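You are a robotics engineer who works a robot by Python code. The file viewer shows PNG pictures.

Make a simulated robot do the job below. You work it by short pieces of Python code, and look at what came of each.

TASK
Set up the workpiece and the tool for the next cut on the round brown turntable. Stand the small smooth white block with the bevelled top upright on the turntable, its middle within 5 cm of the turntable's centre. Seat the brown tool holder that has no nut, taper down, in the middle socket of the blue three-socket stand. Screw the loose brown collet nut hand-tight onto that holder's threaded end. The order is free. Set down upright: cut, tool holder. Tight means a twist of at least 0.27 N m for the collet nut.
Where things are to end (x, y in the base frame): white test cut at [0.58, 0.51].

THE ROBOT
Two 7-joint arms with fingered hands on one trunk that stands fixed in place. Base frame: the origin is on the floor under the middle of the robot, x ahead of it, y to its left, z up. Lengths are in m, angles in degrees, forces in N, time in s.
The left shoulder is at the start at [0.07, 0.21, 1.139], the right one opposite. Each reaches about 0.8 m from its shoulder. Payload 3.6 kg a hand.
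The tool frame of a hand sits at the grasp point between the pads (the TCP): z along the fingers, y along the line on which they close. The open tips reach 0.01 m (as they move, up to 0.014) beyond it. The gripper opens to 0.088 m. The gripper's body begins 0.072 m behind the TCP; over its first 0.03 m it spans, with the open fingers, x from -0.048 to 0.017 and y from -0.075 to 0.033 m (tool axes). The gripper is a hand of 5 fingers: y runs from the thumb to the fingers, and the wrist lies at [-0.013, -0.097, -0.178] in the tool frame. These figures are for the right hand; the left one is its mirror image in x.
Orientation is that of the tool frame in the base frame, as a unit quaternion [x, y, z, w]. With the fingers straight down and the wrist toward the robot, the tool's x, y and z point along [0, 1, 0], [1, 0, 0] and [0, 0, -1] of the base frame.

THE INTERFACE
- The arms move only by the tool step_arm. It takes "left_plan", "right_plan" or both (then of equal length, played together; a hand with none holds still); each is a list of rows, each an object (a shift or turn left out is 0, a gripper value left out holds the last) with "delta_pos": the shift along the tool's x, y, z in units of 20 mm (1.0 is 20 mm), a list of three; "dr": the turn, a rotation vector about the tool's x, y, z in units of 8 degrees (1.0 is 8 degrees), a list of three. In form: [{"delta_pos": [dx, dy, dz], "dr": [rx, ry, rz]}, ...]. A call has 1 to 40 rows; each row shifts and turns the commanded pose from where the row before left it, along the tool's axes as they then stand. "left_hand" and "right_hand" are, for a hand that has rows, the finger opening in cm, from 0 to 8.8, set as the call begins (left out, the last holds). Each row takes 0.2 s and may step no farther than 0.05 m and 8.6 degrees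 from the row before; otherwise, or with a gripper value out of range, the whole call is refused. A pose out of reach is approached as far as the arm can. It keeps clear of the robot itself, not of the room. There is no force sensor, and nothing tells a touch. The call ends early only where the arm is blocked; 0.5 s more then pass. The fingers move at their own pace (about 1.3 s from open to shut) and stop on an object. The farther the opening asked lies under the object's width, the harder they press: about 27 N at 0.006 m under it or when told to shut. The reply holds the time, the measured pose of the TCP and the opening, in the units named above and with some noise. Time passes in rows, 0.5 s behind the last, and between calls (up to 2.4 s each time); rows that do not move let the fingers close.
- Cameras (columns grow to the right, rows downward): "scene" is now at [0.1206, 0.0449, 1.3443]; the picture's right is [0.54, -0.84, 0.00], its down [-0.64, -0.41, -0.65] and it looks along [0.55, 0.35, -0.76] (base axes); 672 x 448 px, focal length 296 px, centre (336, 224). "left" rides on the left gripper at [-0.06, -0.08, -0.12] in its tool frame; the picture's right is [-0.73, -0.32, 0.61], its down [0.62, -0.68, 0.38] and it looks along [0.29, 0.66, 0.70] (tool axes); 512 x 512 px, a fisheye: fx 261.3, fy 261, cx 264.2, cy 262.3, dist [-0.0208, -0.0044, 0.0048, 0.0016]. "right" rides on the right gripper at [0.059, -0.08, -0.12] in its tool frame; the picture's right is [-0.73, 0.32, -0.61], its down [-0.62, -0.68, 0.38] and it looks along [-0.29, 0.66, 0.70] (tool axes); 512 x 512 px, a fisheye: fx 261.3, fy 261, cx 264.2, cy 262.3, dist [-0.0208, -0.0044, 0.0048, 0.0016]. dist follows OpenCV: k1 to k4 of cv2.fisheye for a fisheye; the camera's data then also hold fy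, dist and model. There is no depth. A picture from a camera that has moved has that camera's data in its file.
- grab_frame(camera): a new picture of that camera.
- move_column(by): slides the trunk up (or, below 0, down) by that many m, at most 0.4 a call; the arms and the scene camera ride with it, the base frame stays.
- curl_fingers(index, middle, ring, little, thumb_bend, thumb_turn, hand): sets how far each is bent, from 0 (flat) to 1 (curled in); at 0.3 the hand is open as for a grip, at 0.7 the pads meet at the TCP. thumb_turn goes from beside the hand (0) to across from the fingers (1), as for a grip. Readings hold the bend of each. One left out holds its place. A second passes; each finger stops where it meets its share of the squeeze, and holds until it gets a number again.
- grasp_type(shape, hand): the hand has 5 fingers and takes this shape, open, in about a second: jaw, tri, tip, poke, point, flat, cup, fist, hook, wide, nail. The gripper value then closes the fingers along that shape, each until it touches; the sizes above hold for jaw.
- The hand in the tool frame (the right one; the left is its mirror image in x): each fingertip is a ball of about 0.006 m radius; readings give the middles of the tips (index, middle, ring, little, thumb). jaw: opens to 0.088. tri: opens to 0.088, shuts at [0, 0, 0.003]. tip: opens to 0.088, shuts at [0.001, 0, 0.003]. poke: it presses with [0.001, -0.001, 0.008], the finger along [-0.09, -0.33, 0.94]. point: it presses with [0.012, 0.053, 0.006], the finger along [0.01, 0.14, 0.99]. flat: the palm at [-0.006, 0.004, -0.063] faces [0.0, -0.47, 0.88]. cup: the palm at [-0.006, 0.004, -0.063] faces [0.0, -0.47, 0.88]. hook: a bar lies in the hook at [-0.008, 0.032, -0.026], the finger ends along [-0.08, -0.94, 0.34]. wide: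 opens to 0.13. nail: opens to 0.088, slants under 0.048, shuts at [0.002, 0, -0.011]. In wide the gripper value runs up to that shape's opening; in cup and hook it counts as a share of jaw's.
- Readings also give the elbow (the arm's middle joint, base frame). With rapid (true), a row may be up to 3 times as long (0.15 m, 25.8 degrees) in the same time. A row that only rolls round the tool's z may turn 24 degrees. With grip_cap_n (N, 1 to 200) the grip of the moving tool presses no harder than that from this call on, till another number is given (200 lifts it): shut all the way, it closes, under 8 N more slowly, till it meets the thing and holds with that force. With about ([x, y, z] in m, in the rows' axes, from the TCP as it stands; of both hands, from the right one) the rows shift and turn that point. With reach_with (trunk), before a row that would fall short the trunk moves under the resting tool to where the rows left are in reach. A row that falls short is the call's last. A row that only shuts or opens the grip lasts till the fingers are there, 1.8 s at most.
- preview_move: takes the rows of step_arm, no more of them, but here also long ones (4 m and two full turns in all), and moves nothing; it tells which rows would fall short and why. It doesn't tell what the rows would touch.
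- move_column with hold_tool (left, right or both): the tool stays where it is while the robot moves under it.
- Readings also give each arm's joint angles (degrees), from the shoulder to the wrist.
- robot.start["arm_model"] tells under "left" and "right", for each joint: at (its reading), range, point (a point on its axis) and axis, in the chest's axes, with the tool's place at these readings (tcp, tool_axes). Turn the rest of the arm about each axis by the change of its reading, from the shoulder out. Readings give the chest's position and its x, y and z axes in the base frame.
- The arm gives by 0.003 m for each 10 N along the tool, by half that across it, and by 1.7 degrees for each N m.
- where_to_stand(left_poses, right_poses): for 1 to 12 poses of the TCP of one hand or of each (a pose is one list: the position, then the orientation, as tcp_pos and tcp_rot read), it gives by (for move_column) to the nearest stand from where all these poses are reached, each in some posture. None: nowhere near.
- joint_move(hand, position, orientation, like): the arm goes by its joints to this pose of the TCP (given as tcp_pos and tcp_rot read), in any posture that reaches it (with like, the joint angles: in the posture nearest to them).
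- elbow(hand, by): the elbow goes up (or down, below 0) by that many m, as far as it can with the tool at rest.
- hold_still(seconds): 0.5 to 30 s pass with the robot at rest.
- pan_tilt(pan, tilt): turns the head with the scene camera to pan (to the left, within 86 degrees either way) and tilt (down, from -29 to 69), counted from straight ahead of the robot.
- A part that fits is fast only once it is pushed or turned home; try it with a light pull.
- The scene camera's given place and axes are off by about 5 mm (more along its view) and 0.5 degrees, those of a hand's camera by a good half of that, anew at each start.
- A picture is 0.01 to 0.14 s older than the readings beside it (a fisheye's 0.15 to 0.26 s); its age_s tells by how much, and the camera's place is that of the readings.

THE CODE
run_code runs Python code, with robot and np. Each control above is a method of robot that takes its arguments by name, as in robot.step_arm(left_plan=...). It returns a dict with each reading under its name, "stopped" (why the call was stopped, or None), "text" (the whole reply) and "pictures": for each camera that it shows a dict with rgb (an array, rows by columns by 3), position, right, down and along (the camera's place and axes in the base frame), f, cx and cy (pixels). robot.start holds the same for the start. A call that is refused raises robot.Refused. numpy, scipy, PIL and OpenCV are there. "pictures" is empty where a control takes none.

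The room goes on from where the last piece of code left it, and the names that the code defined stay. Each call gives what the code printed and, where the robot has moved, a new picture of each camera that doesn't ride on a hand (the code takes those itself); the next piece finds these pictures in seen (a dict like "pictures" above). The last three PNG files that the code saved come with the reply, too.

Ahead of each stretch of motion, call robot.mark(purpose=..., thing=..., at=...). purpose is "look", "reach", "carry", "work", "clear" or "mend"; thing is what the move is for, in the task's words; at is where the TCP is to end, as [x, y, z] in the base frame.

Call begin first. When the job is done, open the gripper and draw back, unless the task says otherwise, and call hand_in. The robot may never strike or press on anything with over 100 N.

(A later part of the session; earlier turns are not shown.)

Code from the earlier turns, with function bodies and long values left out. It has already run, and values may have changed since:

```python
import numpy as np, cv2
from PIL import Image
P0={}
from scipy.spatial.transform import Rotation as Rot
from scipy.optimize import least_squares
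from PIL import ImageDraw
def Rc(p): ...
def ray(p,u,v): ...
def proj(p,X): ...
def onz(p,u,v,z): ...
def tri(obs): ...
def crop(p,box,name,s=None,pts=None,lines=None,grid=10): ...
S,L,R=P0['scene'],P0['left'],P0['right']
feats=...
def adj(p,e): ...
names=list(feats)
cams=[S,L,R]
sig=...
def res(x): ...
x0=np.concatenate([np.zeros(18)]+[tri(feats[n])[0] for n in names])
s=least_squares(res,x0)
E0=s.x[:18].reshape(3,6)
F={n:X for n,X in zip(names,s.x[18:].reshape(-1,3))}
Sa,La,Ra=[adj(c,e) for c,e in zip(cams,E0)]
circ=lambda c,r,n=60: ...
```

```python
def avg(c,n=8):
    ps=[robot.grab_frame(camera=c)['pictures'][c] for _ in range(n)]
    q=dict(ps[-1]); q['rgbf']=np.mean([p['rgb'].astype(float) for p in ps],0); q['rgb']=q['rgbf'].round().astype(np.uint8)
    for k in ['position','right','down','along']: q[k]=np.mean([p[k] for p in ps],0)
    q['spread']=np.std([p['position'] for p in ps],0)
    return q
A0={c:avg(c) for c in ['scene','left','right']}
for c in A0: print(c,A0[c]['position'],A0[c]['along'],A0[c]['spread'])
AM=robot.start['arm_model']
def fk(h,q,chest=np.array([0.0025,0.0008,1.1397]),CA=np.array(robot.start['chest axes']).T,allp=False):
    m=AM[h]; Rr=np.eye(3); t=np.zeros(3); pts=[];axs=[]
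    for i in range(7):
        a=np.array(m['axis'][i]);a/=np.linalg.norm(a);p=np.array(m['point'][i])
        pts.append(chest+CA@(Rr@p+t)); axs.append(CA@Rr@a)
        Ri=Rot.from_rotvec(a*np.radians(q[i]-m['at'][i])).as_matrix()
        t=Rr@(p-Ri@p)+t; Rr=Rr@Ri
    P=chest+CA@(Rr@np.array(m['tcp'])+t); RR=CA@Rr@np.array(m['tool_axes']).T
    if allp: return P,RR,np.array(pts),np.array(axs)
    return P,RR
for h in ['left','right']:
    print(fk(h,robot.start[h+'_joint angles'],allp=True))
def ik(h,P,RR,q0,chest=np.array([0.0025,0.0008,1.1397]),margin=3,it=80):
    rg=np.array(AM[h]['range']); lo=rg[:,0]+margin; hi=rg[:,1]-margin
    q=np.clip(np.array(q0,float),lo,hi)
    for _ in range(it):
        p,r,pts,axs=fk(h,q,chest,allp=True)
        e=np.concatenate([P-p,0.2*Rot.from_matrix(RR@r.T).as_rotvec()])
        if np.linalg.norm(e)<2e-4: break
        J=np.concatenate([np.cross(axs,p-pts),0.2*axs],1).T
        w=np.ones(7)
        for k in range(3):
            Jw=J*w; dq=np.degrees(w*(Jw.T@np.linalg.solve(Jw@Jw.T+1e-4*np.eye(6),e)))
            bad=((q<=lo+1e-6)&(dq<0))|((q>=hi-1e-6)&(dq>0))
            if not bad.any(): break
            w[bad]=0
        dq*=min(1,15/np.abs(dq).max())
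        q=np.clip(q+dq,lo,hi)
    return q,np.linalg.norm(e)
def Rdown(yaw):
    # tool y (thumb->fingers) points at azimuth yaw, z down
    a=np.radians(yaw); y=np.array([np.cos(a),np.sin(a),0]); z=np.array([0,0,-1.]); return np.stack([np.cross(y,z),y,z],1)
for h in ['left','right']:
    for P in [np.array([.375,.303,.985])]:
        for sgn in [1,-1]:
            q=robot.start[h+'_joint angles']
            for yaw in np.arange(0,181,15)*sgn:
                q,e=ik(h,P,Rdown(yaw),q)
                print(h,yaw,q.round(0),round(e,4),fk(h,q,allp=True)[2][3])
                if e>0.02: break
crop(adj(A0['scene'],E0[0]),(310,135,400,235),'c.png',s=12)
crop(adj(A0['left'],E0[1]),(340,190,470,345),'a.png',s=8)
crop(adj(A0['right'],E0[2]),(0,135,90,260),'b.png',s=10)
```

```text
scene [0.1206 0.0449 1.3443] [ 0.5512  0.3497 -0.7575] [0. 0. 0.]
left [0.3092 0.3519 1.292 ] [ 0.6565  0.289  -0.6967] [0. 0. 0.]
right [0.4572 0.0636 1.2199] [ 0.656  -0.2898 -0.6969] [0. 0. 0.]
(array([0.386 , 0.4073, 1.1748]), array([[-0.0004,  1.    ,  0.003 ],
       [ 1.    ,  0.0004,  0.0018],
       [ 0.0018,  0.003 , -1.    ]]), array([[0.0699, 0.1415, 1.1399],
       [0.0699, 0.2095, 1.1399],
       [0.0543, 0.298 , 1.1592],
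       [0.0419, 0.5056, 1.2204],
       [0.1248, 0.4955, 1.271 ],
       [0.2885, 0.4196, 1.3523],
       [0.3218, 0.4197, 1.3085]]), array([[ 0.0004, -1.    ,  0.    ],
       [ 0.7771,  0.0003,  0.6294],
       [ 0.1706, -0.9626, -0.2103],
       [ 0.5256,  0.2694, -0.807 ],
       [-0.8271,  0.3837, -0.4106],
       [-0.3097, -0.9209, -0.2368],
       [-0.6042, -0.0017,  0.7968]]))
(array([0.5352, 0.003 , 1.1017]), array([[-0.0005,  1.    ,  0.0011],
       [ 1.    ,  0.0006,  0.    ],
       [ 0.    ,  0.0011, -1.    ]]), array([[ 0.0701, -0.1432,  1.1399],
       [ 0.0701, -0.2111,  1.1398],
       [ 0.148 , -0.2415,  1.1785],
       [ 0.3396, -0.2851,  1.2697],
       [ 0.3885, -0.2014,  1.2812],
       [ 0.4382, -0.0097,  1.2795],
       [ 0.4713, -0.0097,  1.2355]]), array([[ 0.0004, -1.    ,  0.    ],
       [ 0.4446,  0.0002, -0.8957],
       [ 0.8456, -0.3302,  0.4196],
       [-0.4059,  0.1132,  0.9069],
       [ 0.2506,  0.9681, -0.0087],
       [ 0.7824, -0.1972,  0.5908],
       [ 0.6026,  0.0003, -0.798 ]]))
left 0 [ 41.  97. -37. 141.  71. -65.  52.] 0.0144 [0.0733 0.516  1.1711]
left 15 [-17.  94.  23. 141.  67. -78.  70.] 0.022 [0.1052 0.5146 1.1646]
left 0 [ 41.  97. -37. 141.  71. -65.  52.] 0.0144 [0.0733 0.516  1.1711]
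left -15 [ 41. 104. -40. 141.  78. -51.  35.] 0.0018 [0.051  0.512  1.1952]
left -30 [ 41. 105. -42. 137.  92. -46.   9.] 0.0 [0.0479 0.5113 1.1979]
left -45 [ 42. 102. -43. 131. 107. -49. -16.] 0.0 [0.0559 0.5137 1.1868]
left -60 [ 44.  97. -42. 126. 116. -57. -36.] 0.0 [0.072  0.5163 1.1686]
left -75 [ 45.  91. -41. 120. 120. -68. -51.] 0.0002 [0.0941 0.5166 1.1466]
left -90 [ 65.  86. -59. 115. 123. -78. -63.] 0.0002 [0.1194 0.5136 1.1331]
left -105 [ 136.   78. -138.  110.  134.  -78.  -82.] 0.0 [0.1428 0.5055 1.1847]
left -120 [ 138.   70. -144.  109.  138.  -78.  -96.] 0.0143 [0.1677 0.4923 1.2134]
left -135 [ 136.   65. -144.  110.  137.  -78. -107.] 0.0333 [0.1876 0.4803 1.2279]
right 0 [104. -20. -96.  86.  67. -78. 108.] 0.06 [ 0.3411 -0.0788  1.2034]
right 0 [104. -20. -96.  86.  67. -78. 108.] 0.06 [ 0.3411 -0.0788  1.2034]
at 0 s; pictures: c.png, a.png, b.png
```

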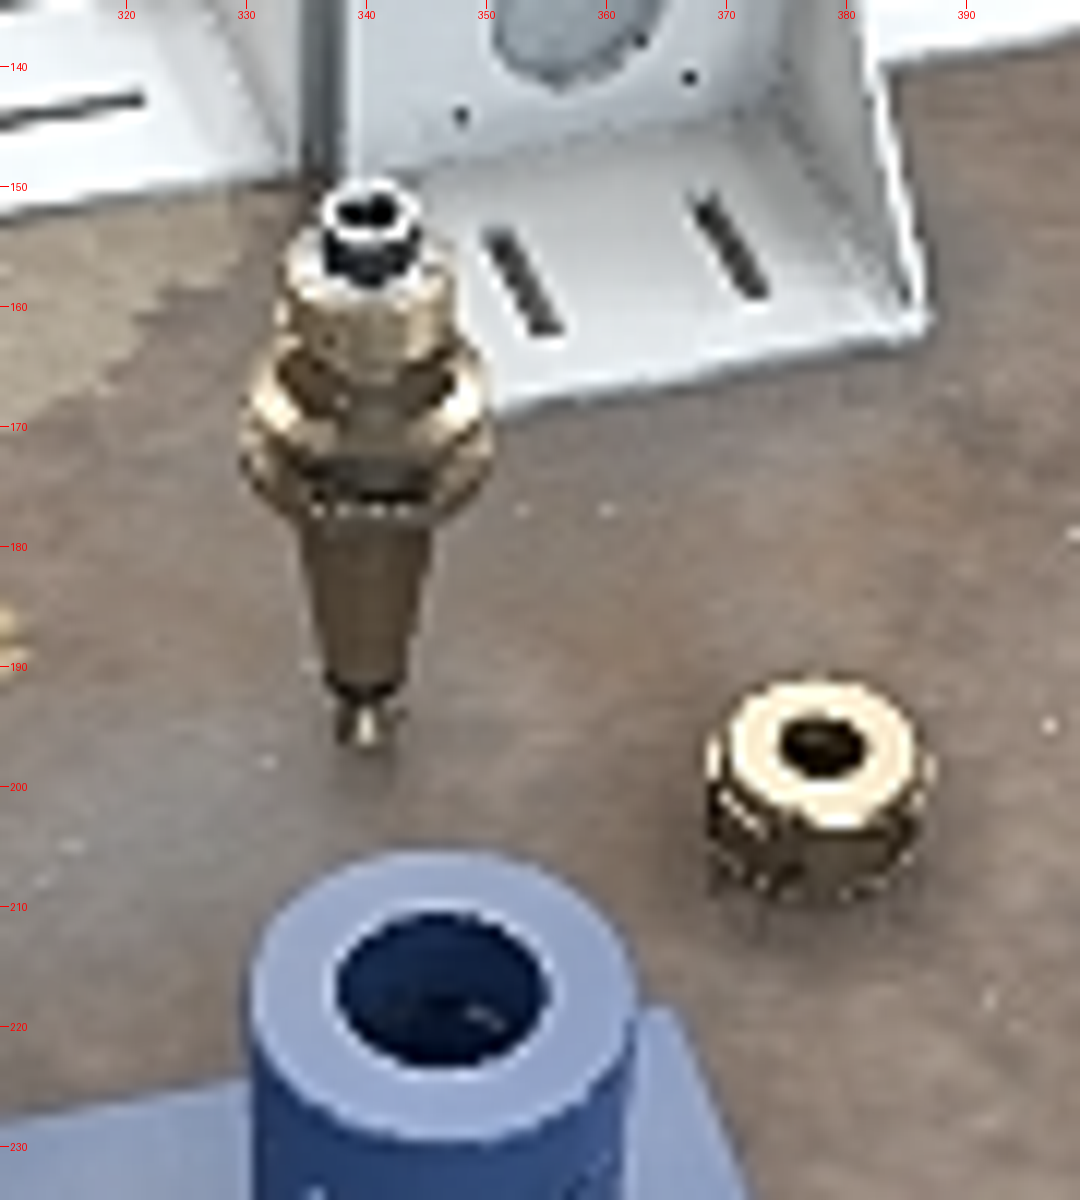

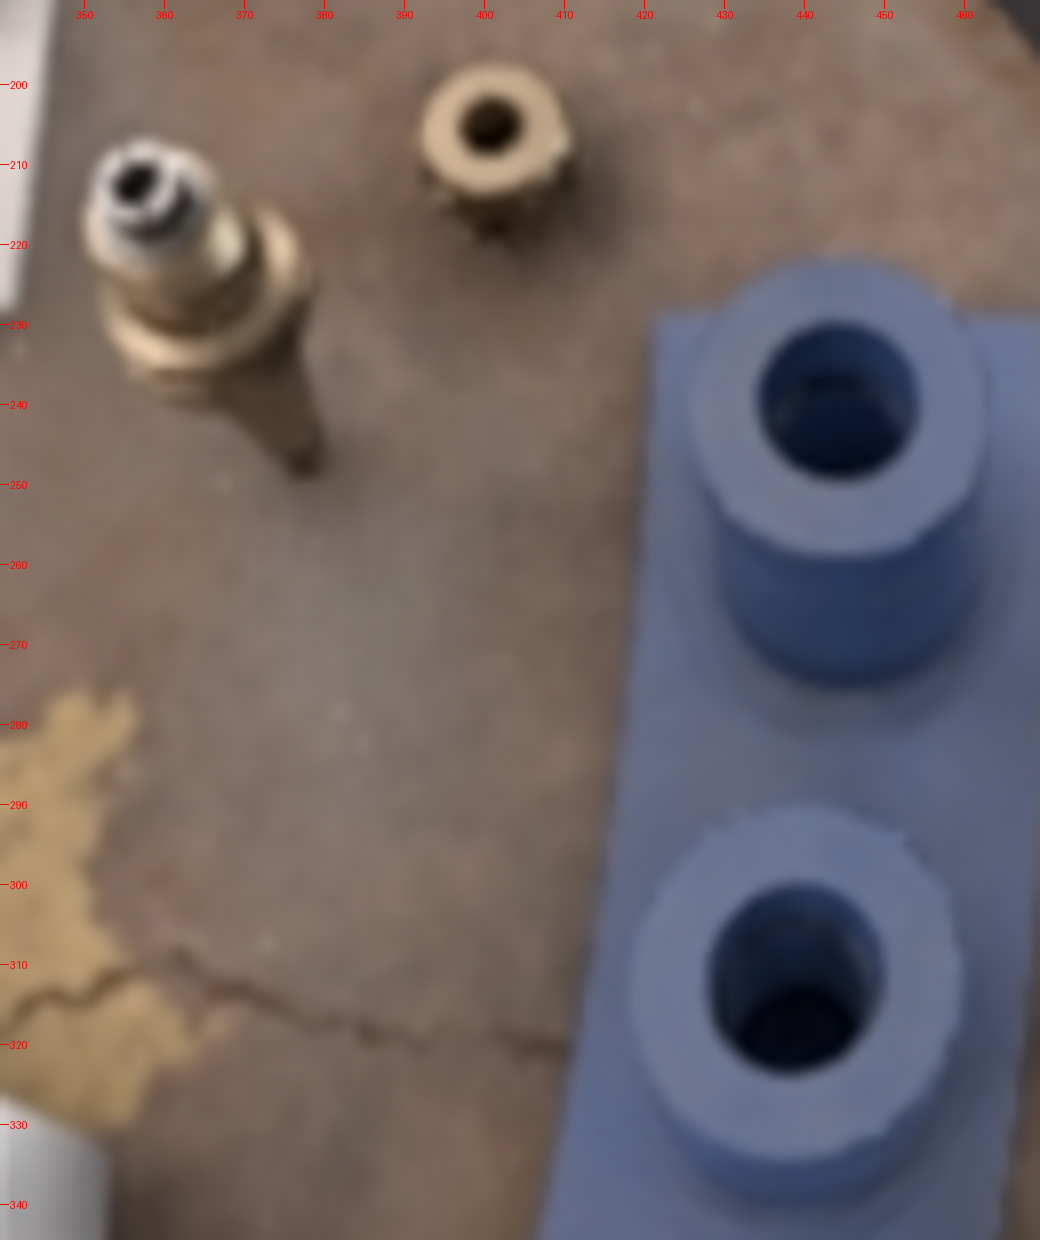

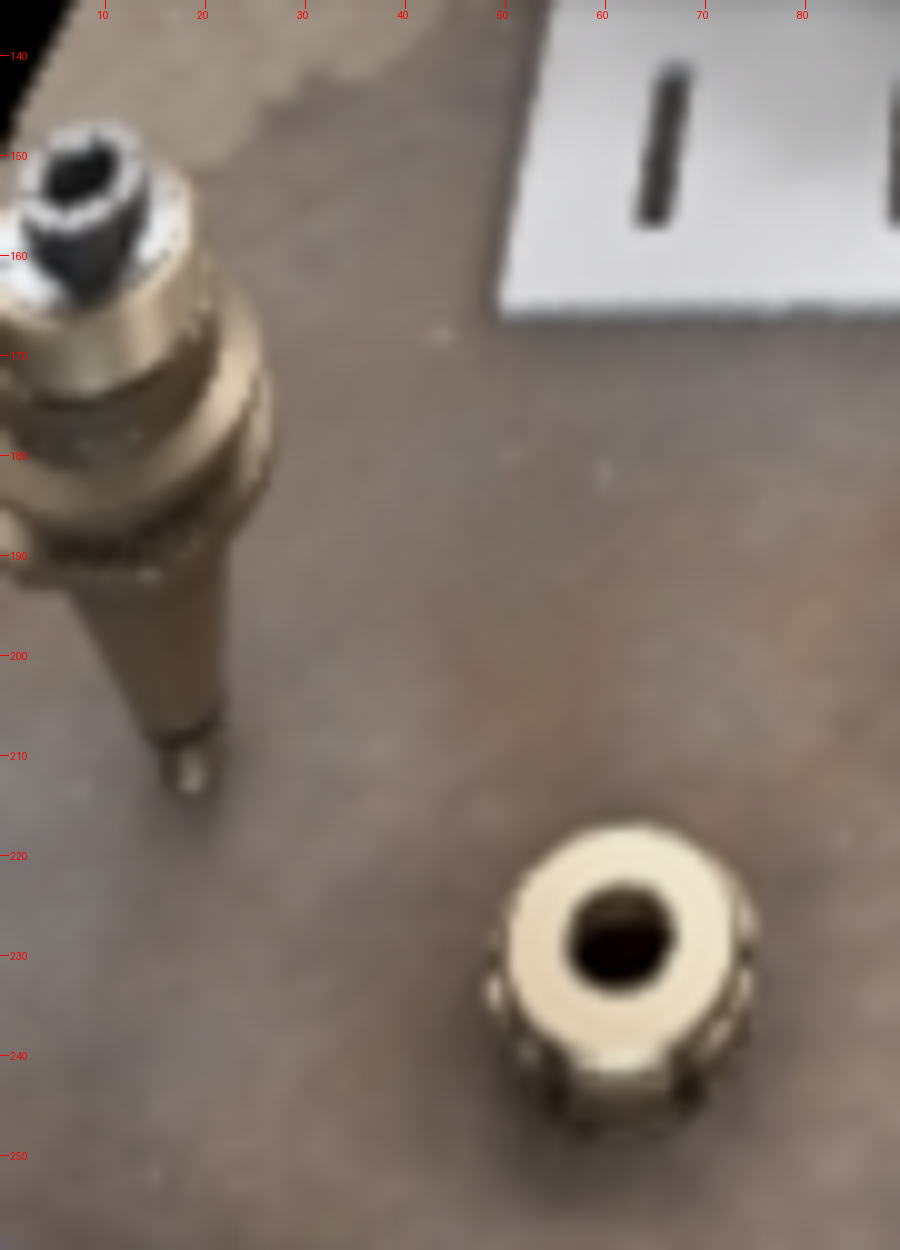

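```python
C0=np.array([0.0025,0.0008,1.1397])
def swivel_solutions(h,P,RR,chest,n=12,seed=0):
    rng=np.random.default_rng(seed); rg=np.array(AM[h]['range']); out=[]
    q0s=[robot.start[h+'_joint angles']]+[rng.uniform(rg[:,0],rg[:,1]) for _ in range(n)]
    for q0 in q0s:
        q,e=ik(h,P,RR,q0,chest,it=40)
        if e<1e-3: return q
    return None
import time; t0=time.time()
for dz in [0,.1,.18,.25]:
    ch=C0+[0,0,dz]
    for h in ['left','right']:
        ok=[]
        for yaw in range(-180,181,15):
            q=swivel_solutions(h,np.array([.375,.303,.985]),Rdown(yaw),ch,n=3)
            if q is not None: ok.append(yaw)
        print(dz,h,ok)
print(time.time()-t0)
```

```text
code5:37: RuntimeWarning: divide by zero encountered in scalar divide
  dq*=min(1,15/np.abs(dq).max())
0 left [-135, -105, -90, -75, -60, -45, -30, 75]
0 right [60, 75, 90]
0.1 left [-135, -120, -105, -90, -75, -60, -45, -30, -15, 60, 75, 90]
0.1 right [60, 75, 90]
0.18 left [-180, -165, -150, -135, -120, -105, -90, -75, -60, -45, -30, -15, 0, 15, 30, 180]
0.18 right [60, 75]
0.25 left [-180, -165, -150, -135, -120, -105, -90, -75, -60, -45, -30, -15, 0, 15, 30, 45, 165, 180]
0.25 right []
14.125097274780273
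at 0 s; pictures: none, as the robot has not moved
```

```python
from scipy.spatial.transform import Slerp
from scipy.interpolate import PchipInterpolator
def pose(r,h): return np.array(r[h+'_tcp_pos']),Rot.from_quat(r[h+'_tcp_rot']).as_matrix()
CMD={h:pose(robot.start,h) for h in ['left','right']}
last=robot.start
def path(h,vias,v=0.035,w=7.0,n=None,start=None,ease=True):
    P0_,R0_=start if start is not None else CMD[h]
    Ps=[P0_]+[np.array(p,float) for p,_ in vias]; Rs=[R0_]+[r for _,r in vias]
    seg=[max(np.linalg.norm(Ps[i+1]-Ps[i])/v,np.degrees(Rot.from_matrix(Rs[i].T@Rs[i+1]).magnitude())/w,1e-3) for i in range(len(vias))]
    T=np.concatenate([[0],np.cumsum(seg)])
    if n is None: n=int(np.ceil(T[-1]+(2 if ease and T[-1]>2 else 0)))
    wt=np.ones(n)
    if ease and n>=5: wt[[0,-1]]=.35; wt[[1,-2]]=.75
    ts=np.cumsum(wt)/wt.sum()*T[-1]; ts[-1]=T[-1]
    pp=PchipInterpolator(T,np.array(Ps))(ts); rr=Slerp(T,Rot.from_matrix(np.array(Rs)))(ts).as_matrix()
    return list(zip(pp,rr))
def rows(h,poses,start=None):
    P,R_=start if start is not None else CMD[h]; out=[]
    for p,r in poses:
        out.append({'delta_pos':(R_.T@(p-P)/0.02).tolist(),'dr':(np.degrees(Rot.from_matrix(R_.T@r).as_rotvec())/8).tolist()}); P,R_=p,r
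    return out
def yawof(R_): return np.degrees(np.arctan2(R_[1,1],R_[0,1]))
def report(r,hs=('left',)):
    for h in hs:
        p,R_=pose(r,h)
        print(h,'t',r['t'],'pos',p,'err mm',((p-CMD[h][0])*1000).round(1),'roterr',np.degrees(Rot.from_matrix(R_@CMD[h][1].T).as_rotvec()).round(2),'yaw',round(yawof(R_),1),'w',r[h+'_grip_width'],'q',r[h+'_joint angles'],'stop',r['stopped'])
def go(left=None,right=None,lw=None,rw=None,**kw):
    global last
    a={}
    if left is not None: a['left_plan']=rows('left',left)
    if right is not None: a['right_plan']=rows('right',right)
    if lw is not None: a['left_hand']=lw
    if rw is not None: a['right_hand']=rw
    r=robot.step_arm(**a,**kw); last=r
    if left is not None: CMD['left']=left[-1]
    if right is not None: CMD['right']=right[-1]
    report(r,[h for h,x in (('left',left),('right',right)) if x is not None])
    if r['stopped']: print(r['text'])
    return r
def prev(h,poses):
    r=robot.preview_move(**{h+'_plan':rows(h,poses)}); print(r['text']); return r
bc=np.mean([F[k] for k in ['bFLt','bFRt','bBLt','bBRt']],0); print(bc)
Rb=Rdown(-33)
pre=np.array([bc[0],bc[1],0.985])-0.005*Rb[:,0]
pl=path('left',[(pre,Rb)])
prev('left',pl+path('left',[(pre-[0,0,.095],Rb),(np.array([.58,.51,.92]),Rb),(np.array([.58,.51,.89]),Rb)],start=pl[-1]))
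```

```text
[0.445  0.478  0.9168]
every row is in reach
left fingertips at the last pose, as now bent (base frame): [[0.618, 0.479, 0.889], [0.626, 0.49, 0.888], [0.634, 0.502, 0.891], [0.639, 0.514, 0.907], [0.537, 0.537, 0.89]]
at 0 s; pictures: scene
```

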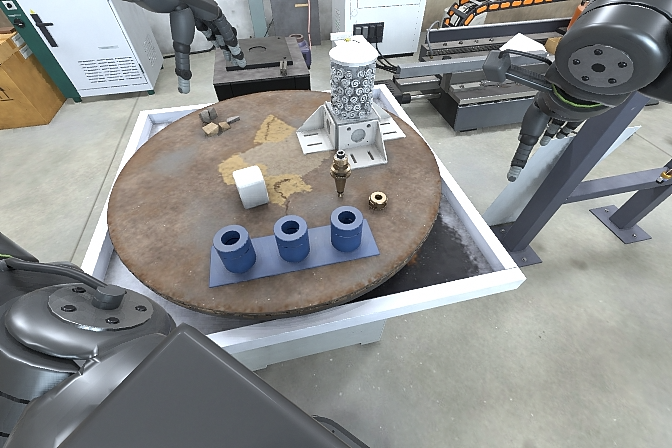

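```python
print(onz(Sa,296,132,.853),onz(Sa,305,154,.853))
robot.mark(purpose='reach',thing='small smooth white block',at=(pre-[0,0,.095]).tolist())
r=go(left=pl)
A1={c:avg(c,4) for c in ['scene','left']}
Image.fromarray(A1['left']['rgb']).resize((1024,1024),Image.BICUBIC).save('a.png')
print(r['text'])
```

```text
[0.7187 0.5592 0.853 ] [0.6456 0.4724 0.853 ]
left t 3.0 pos [0.4419 0.4724 0.9871] err mm [-0.4 -1.4  2.1] roterr [-0.1  -0.05 -0.18] yaw -33.2 w 0.0876 q [45.0, 97.0, -45.5, 97.3, 116.3, -57.9, -37.3] stop None
t: 3.0
left_tcp_pos: [0.4419, 0.4724, 0.9871]
left_tcp_rot: [0.88, 0.476, 0.0, 0.001]
left_grip_width: 0.0876
left_shape: jaw
left_bend: [0.3, 0.3, 0.3, 0.3, 0.3, 0.97]
left_fingertips: [[-0.0047, 0.0489, 0.001], [0.0087, 0.0495, 0.0024], [0.0232, 0.0496, -0.0002], [0.0357, 0.0483, -0.0161], [0.0005, -0.0494, 0.0011]]
left_joint angles: [45.0, 97.0, -45.5, 97.3, 116.3, -57.9, -37.3]
left_elbow: [0.0726, 0.5159, 1.1695]
right_tcp_pos: [0.5383, 0.0056, 1.1004]
right_tcp_rot: [0.706, 0.708, 0.0, 0.0]
right_grip_width: 0.0877
right_shape: jaw
right_bend: [0.3, 0.3, 0.3, 0.3, 0.3, 0.97]
right_fingertips: [[0.0053, 0.0491, 0.0016], [-0.0089, 0.0504, 0.0036], [-0.0237, 0.0495, 0.0003], [-0.0361, 0.0482, -0.0154], [0.0005, -0.0496, 0.0006]]
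right_joint angles: [116.2, 19.3, -97.0, 96.5, 78.6, -80.8, 78.7]
right_elbow: [0.3418, -0.2837, 1.2689]
left joints allow a turn about the tool's z of: [20.0, -80.0]
trunk travel left (down, up): [-0.675, 0.265]
chest position: [0.0026, 0.0016, 1.141]
chest axes: [[1.0, 0.0, -0.0024], [0.0, 1.0, -0.0016], [0.0024, 0.0016, 1.0]]
head pan, tilt: [32.4, 49.1]
at 3 s; pictures: scene, a.png
```

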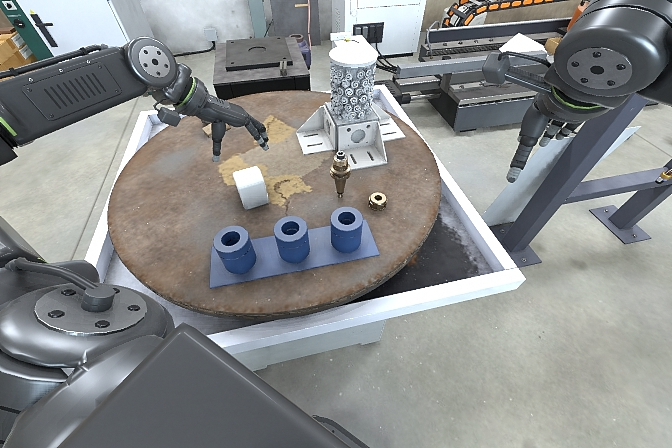

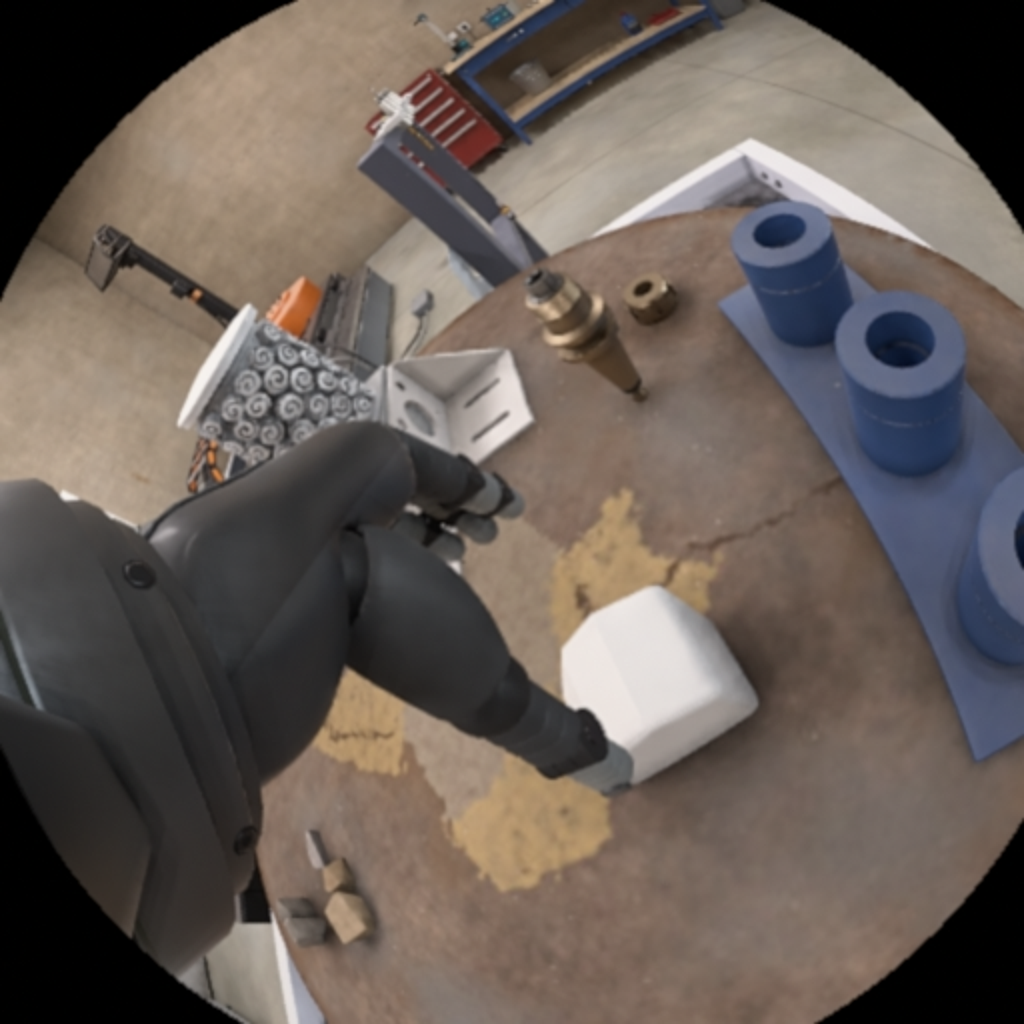

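```python
L1=A1['left']; L1a=adj(L1,E0[1])
def boxlines(c,yaw,w,d,z0,z1):
    R_=Rdown(yaw); x,y=R_[:,0],R_[:,1]; c=np.array([c[0],c[1],0])
    cs=[c+sx*d/2*x+sy*w/2*y for sx,sy in [(-1,-1),(-1,1),(1,1),(1,-1),(-1,-1)]]
    def seg(a,b): return [a+(b-a)*t for t in np.linspace(0,1,6)]
    Ls=[]
    for a,b in zip(cs,cs[1:]):
        Ls+=[seg(a+[0,0,z0],b+[0,0,z0]),seg(a+[0,0,z1],b+[0,0,z1]),seg(a+[0,0,z0],a+[0,0,z1])]
    return Ls
crop(L1a,(260,270,400,410),'a.png',s=7,lines=boxlines(bc,-33,.058,.064,.85,.919))
crop(L1a,(250,120,350,210),'b.png',s=11)
crop(L1a,(350,90,500,250),'c.png',s=7)
```

```text
at 3 s; pictures: a.png, b.png, c.png
```

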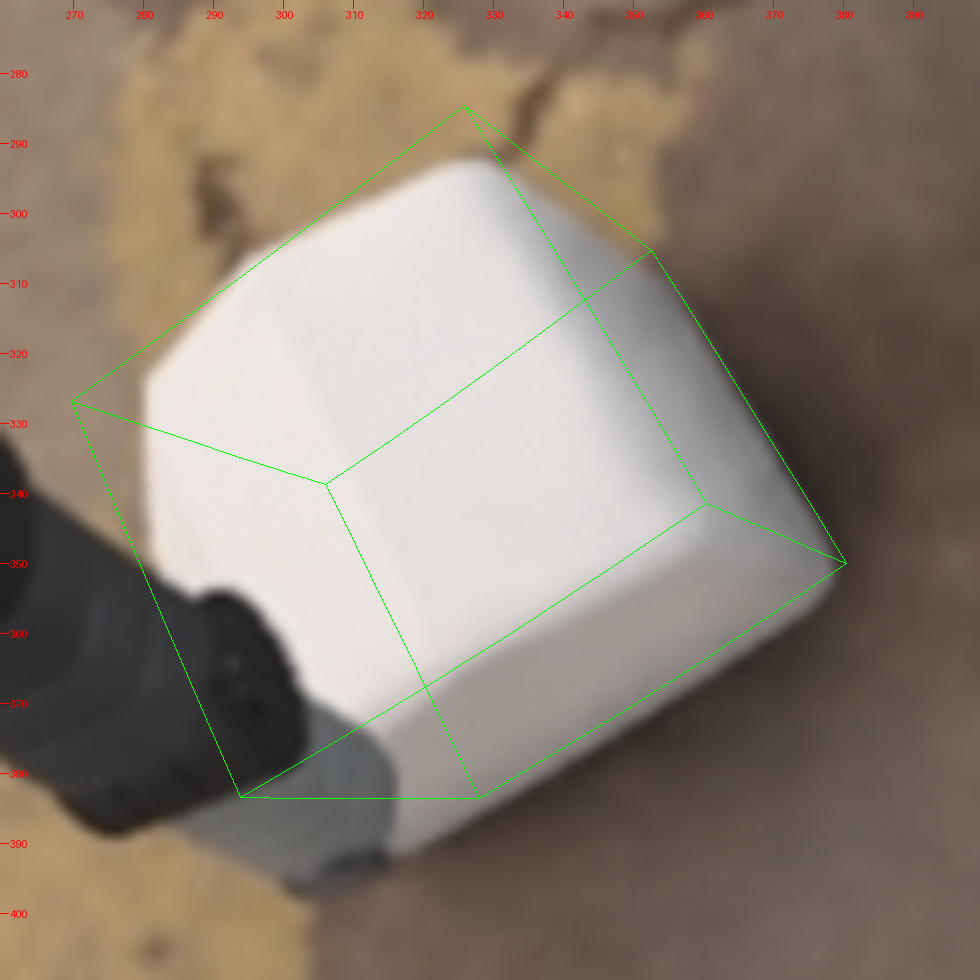

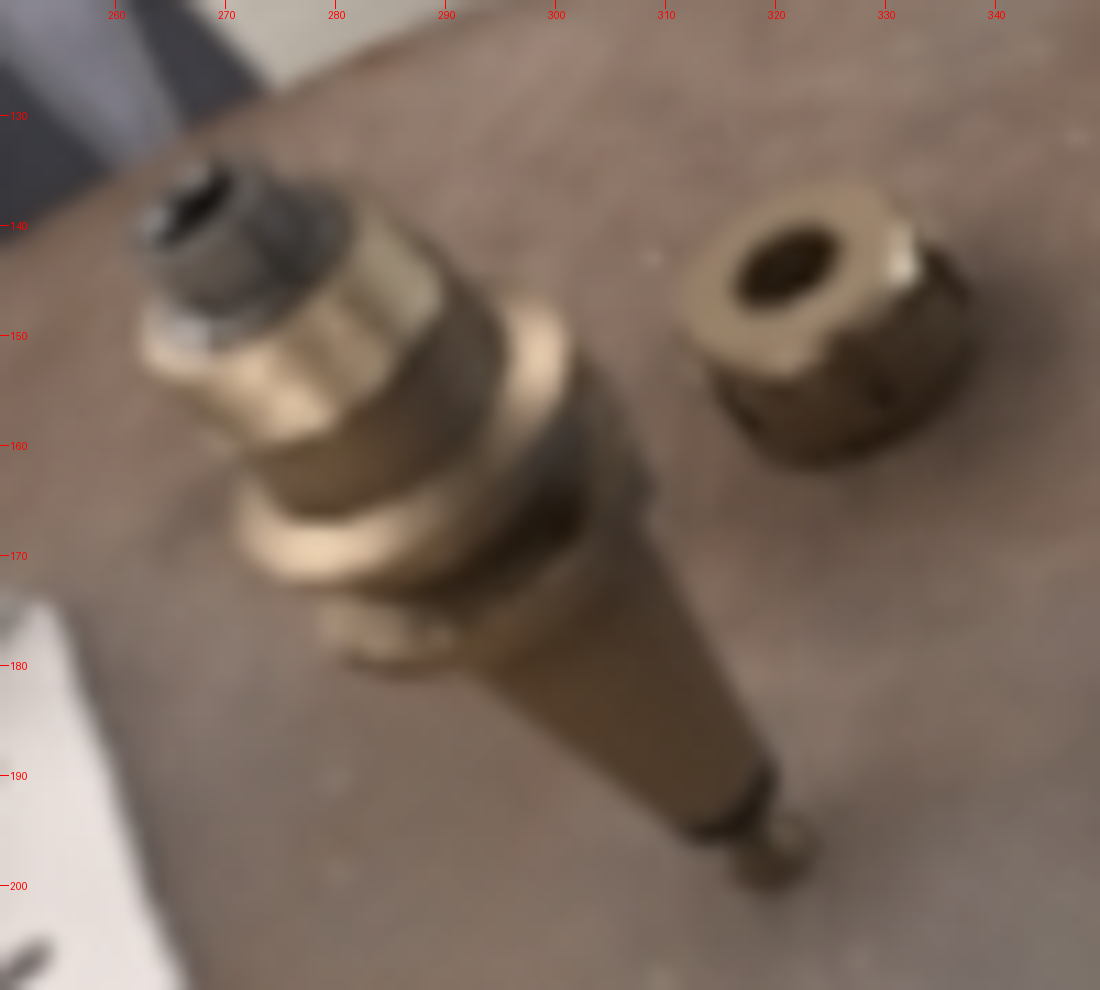

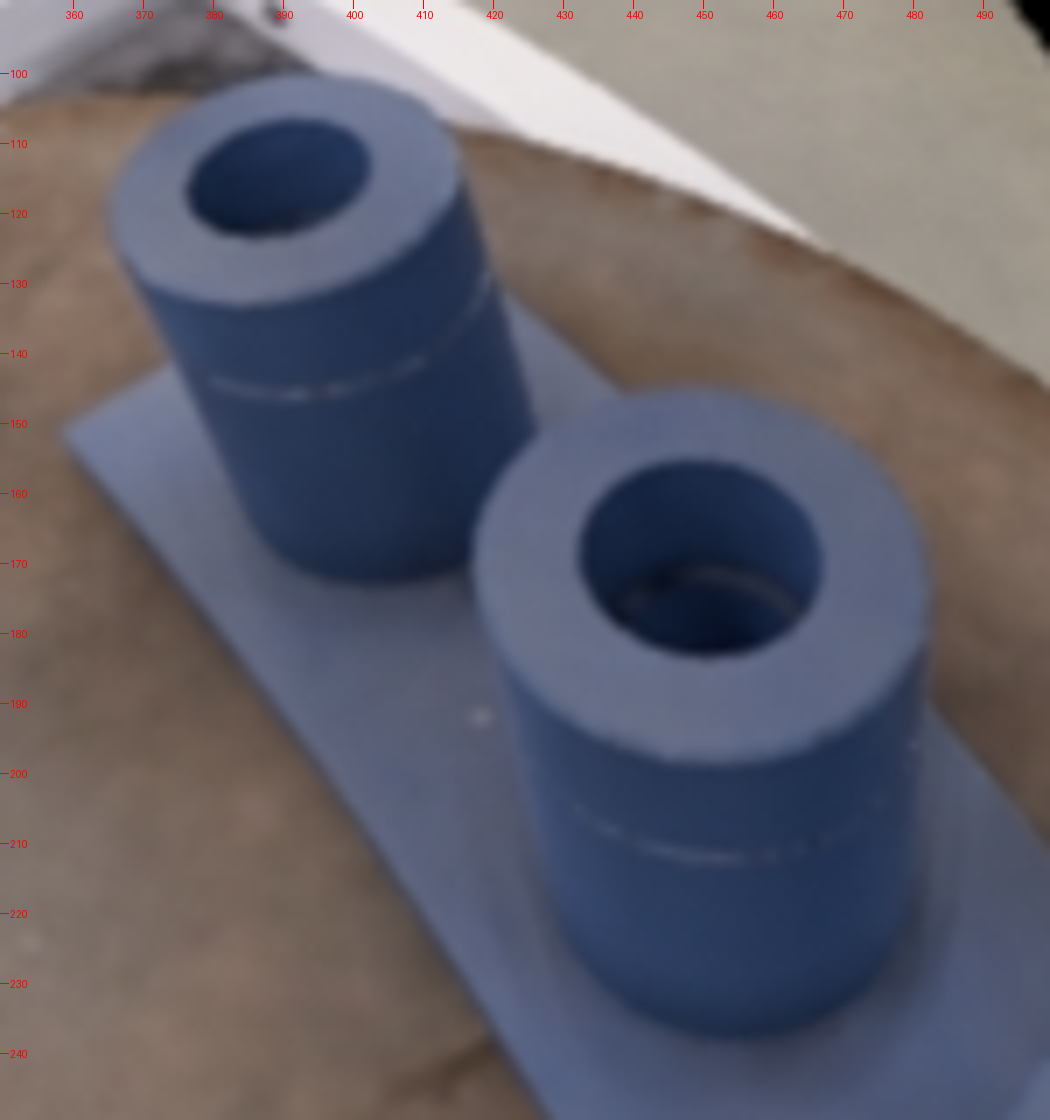

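```python
g=np.array([bc[0],bc[1],0.886])-0.003*Rb[:,0]-0.002*Rb[:,1]+[0,0.001,0]
robot.mark(purpose='reach',thing='small smooth white block',at=g.tolist())
r=go(left=path('left',[(g,Rb)],v=0.025))
r=go(left=[CMD['left']],lw=0,grip_cap_n=22)
print(r['left_fingertips'],r['left_bend'])
A2={c:avg(c,2) for c in ['scene','left']}
Image.fromarray(A2['left']['rgb']).resize((1024,1024),Image.BICUBIC).save('a.png')
crop(A2['scene'],(190,120,320,240),'b.png',s=7)
```

```text
left t 4.6 pos [0.4398 0.4783 0.8884] err mm [-1.9  0.7  2.4] roterr [ 0.05 -0.1  -0.28] yaw -33.3 w 0.0877 q [38.7, 94.1, -55.3, 94.8, 119.2, -43.7, -46.7] stop None
left t 5.4 pos [0.4393 0.478  0.8879] err mm [-2.4  0.4  1.9] roterr [-0.1  -0.05 -0.03] yaw -33.0 w 0.0727 q [38.6, 94.2, -55.4, 95.0, 119.1, -43.5, -46.5] stop None
[[-0.0052, 0.0498, 0.0024], [0.0092, 0.0401, 0.0029], [0.0235, 0.0409, 0.0004], [0.0367, 0.0423, -0.0134], [-0.0003, -0.0411, 0.0024]] [0.29, 0.39, 0.39, 0.38, 0.4, 0.98]
at 6 s; pictures: scene, a.png, b.png
```

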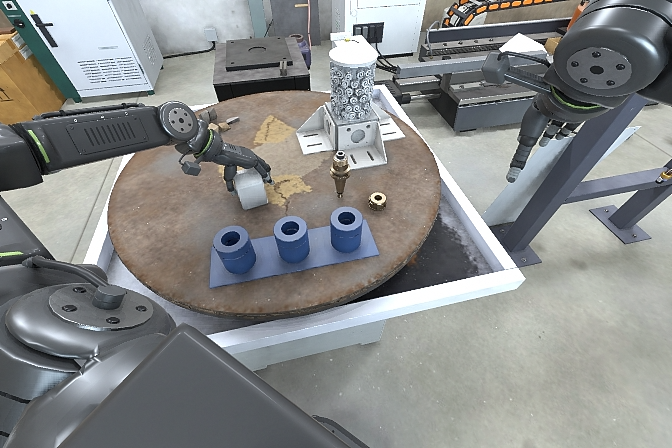

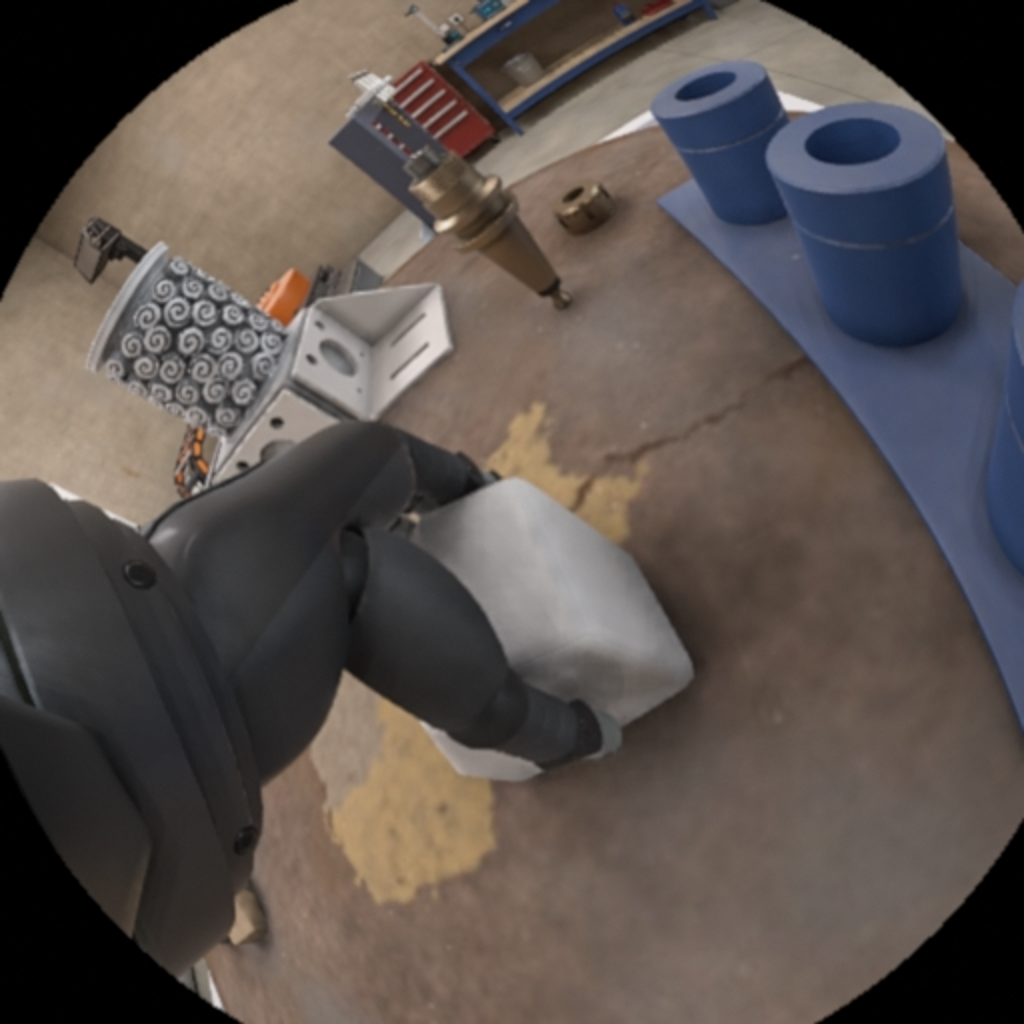

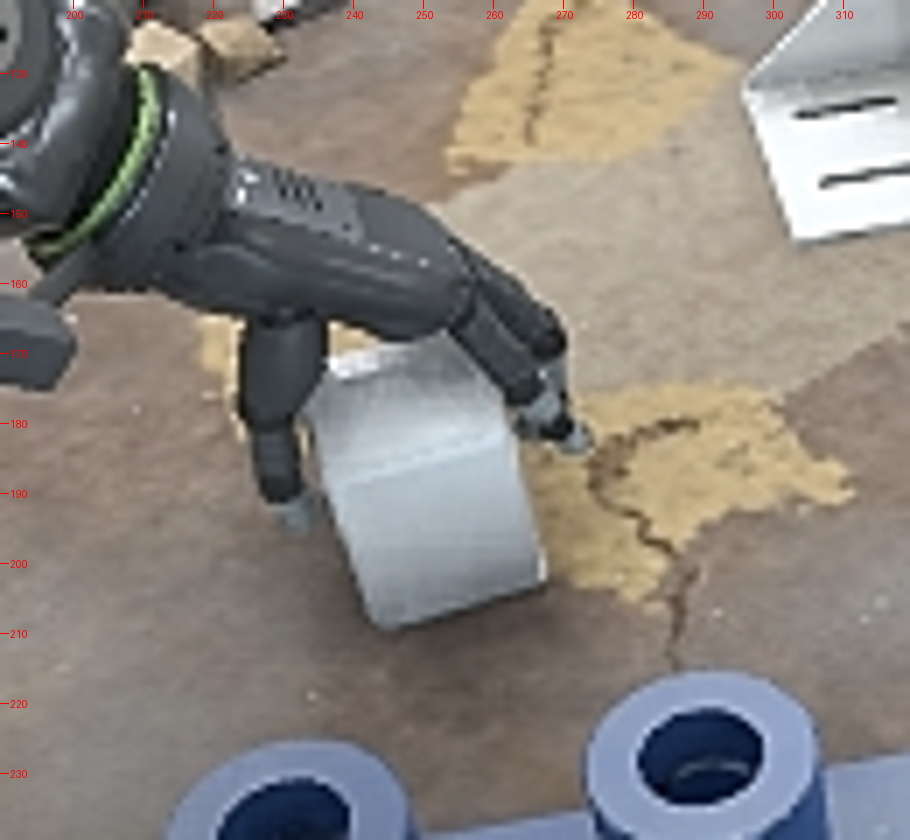

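```python
r=robot.hold_still(seconds=0.5); last=r; report(r)
print(r['left_fingertips'],r['left_bend'])
A2={c:avg(c,3) for c in ['scene','left']}
crop(A2['left'],(170,190,370,410),'a.png',s=5)
crop(A2['scene'],(210,140,300,220),'b.png',s=11)
```

```text
left t 6.1 pos [0.4412 0.4774 0.8881] err mm [-0.5 -0.2  2.1] roterr [-0.05  0.1  -0.03] yaw -33.0 w 0.0618 q [38.6, 94.2, -55.3, 95.0, 118.9, -43.7, -46.4] stop None
[[-0.005, 0.0446, 0.0036], [0.0093, 0.0344, 0.0026], [0.0232, 0.0382, 0.0003], [0.0361, 0.0378, -0.0125], [-0.0005, -0.0343, 0.0022]] [0.33, 0.44, 0.42, 0.43, 0.46, 0.99]
at 6 s; pictures: scene, a.png, b.png
```

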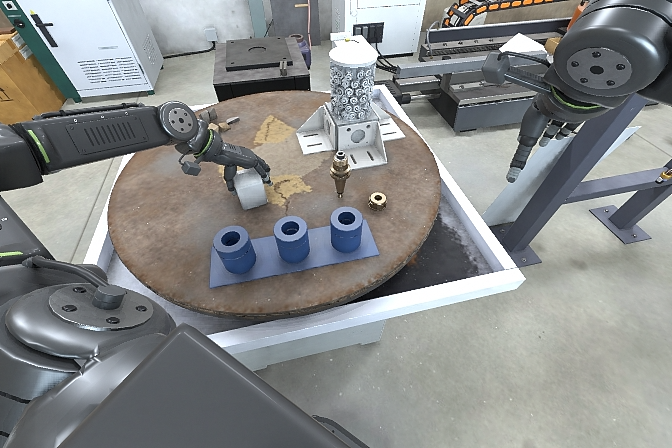

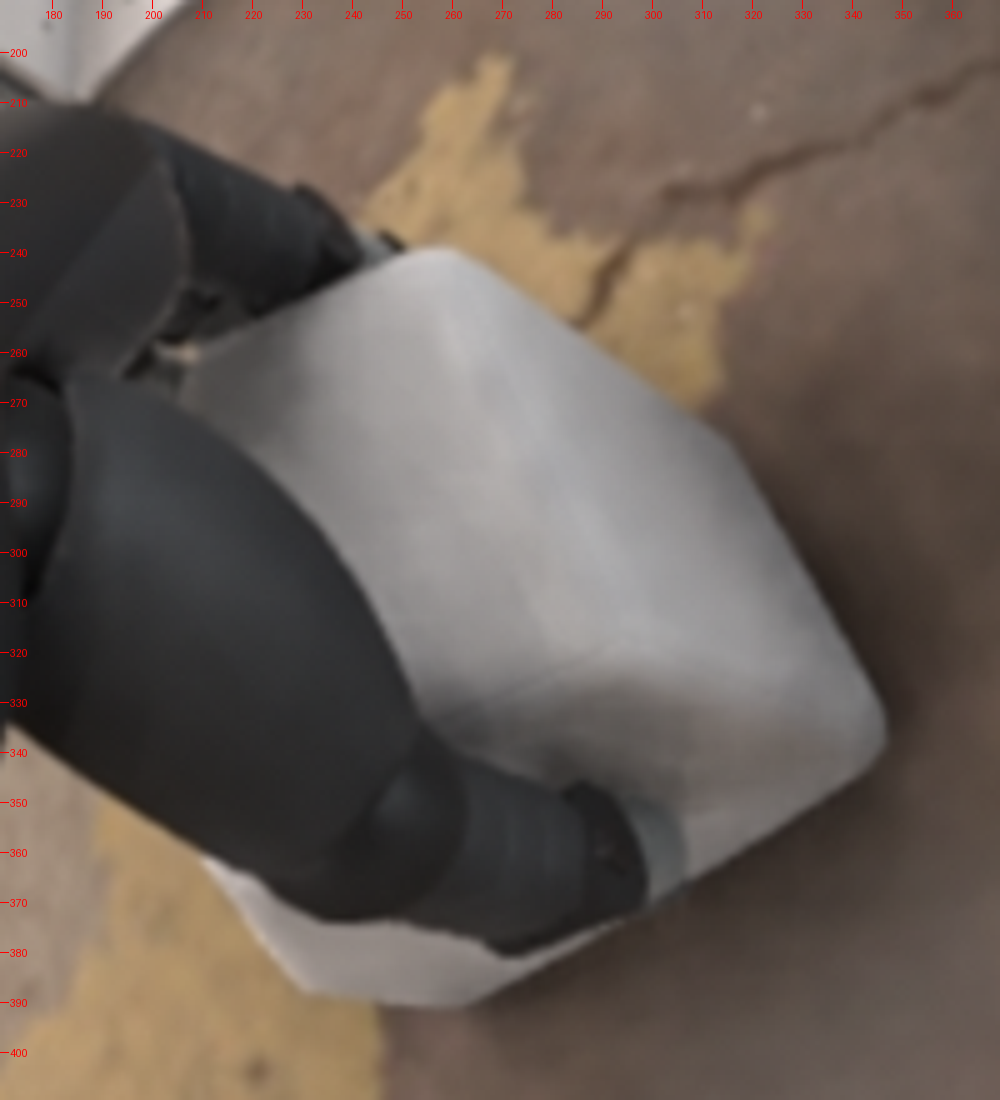

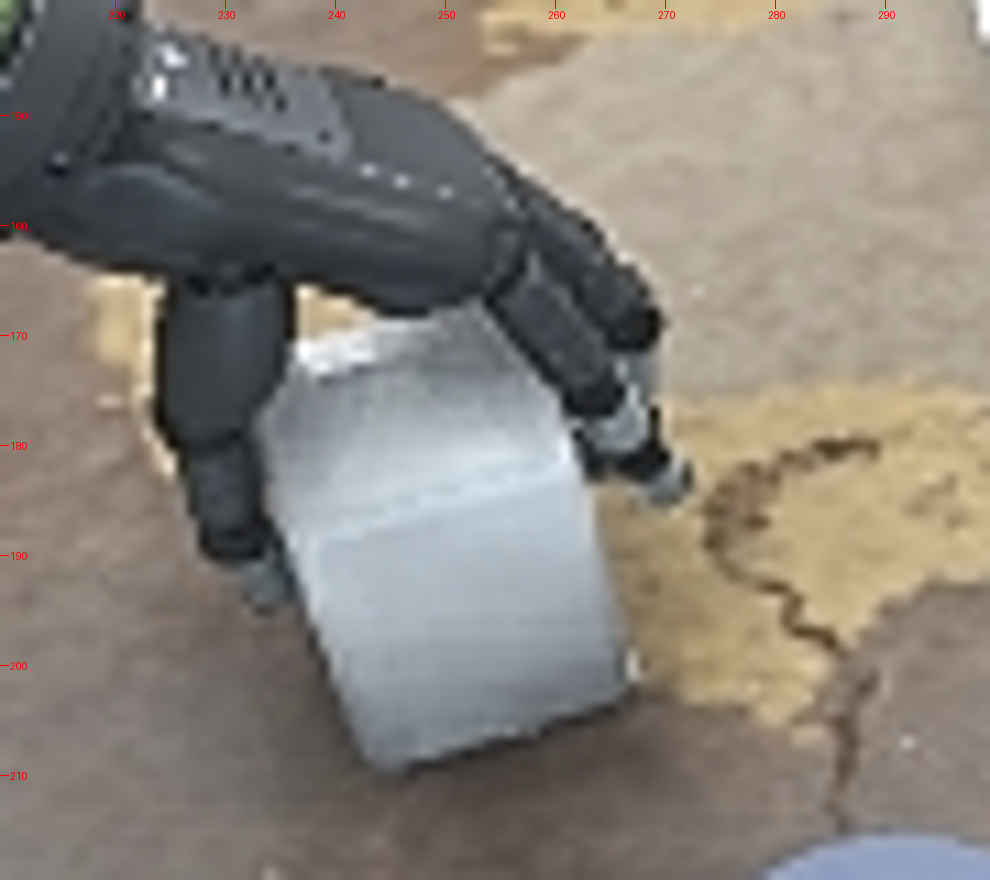

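```python
tg=g+np.array([.58-(bc[0]+.001),.51-(bc[1]+.003),0])
robot.mark(purpose='carry',thing='small smooth white block',at=tg.tolist())
r=go(left=path('left',[(g+[0.002,0,.018],Rb),(g+[0.04,0.009,.032],Rb),(tg+[-.03,-.006,.03],Rb),(tg+[0,0,.012],Rb)],v=0.018))
print(r['left_fingertips'],r['left_bend'])
A3={c:avg(c,3) for c in ['scene','left']}
Image.fromarray(A3['left']['rgb']).resize((1024,1024),Image.BICUBIC).save('a.png')
crop(A3['scene'],(230,100,330,200),'b.png',s=10)
```

```text
left t 8.9 pos [0.5734 0.5079 0.9003] err mm [-2.3  1.3  2.3] roterr [-0.26 -0.01 -0.18] yaw -33.2 w 0.0556 q [58.7, 61.5, -46.1, 53.1, 97.6, -69.2, -52.3] stop None
[[-0.0057, 0.043, 0.004], [0.0082, 0.0326, 0.0026], [0.0226, 0.0346, -0.0003], [0.0354, 0.0373, -0.0117], [-0.0005, -0.0343, 0.0022]] [0.34, 0.45, 0.44, 0.44, 0.53, 0.99]
at 9 s; pictures: scene, a.png, b.png
```

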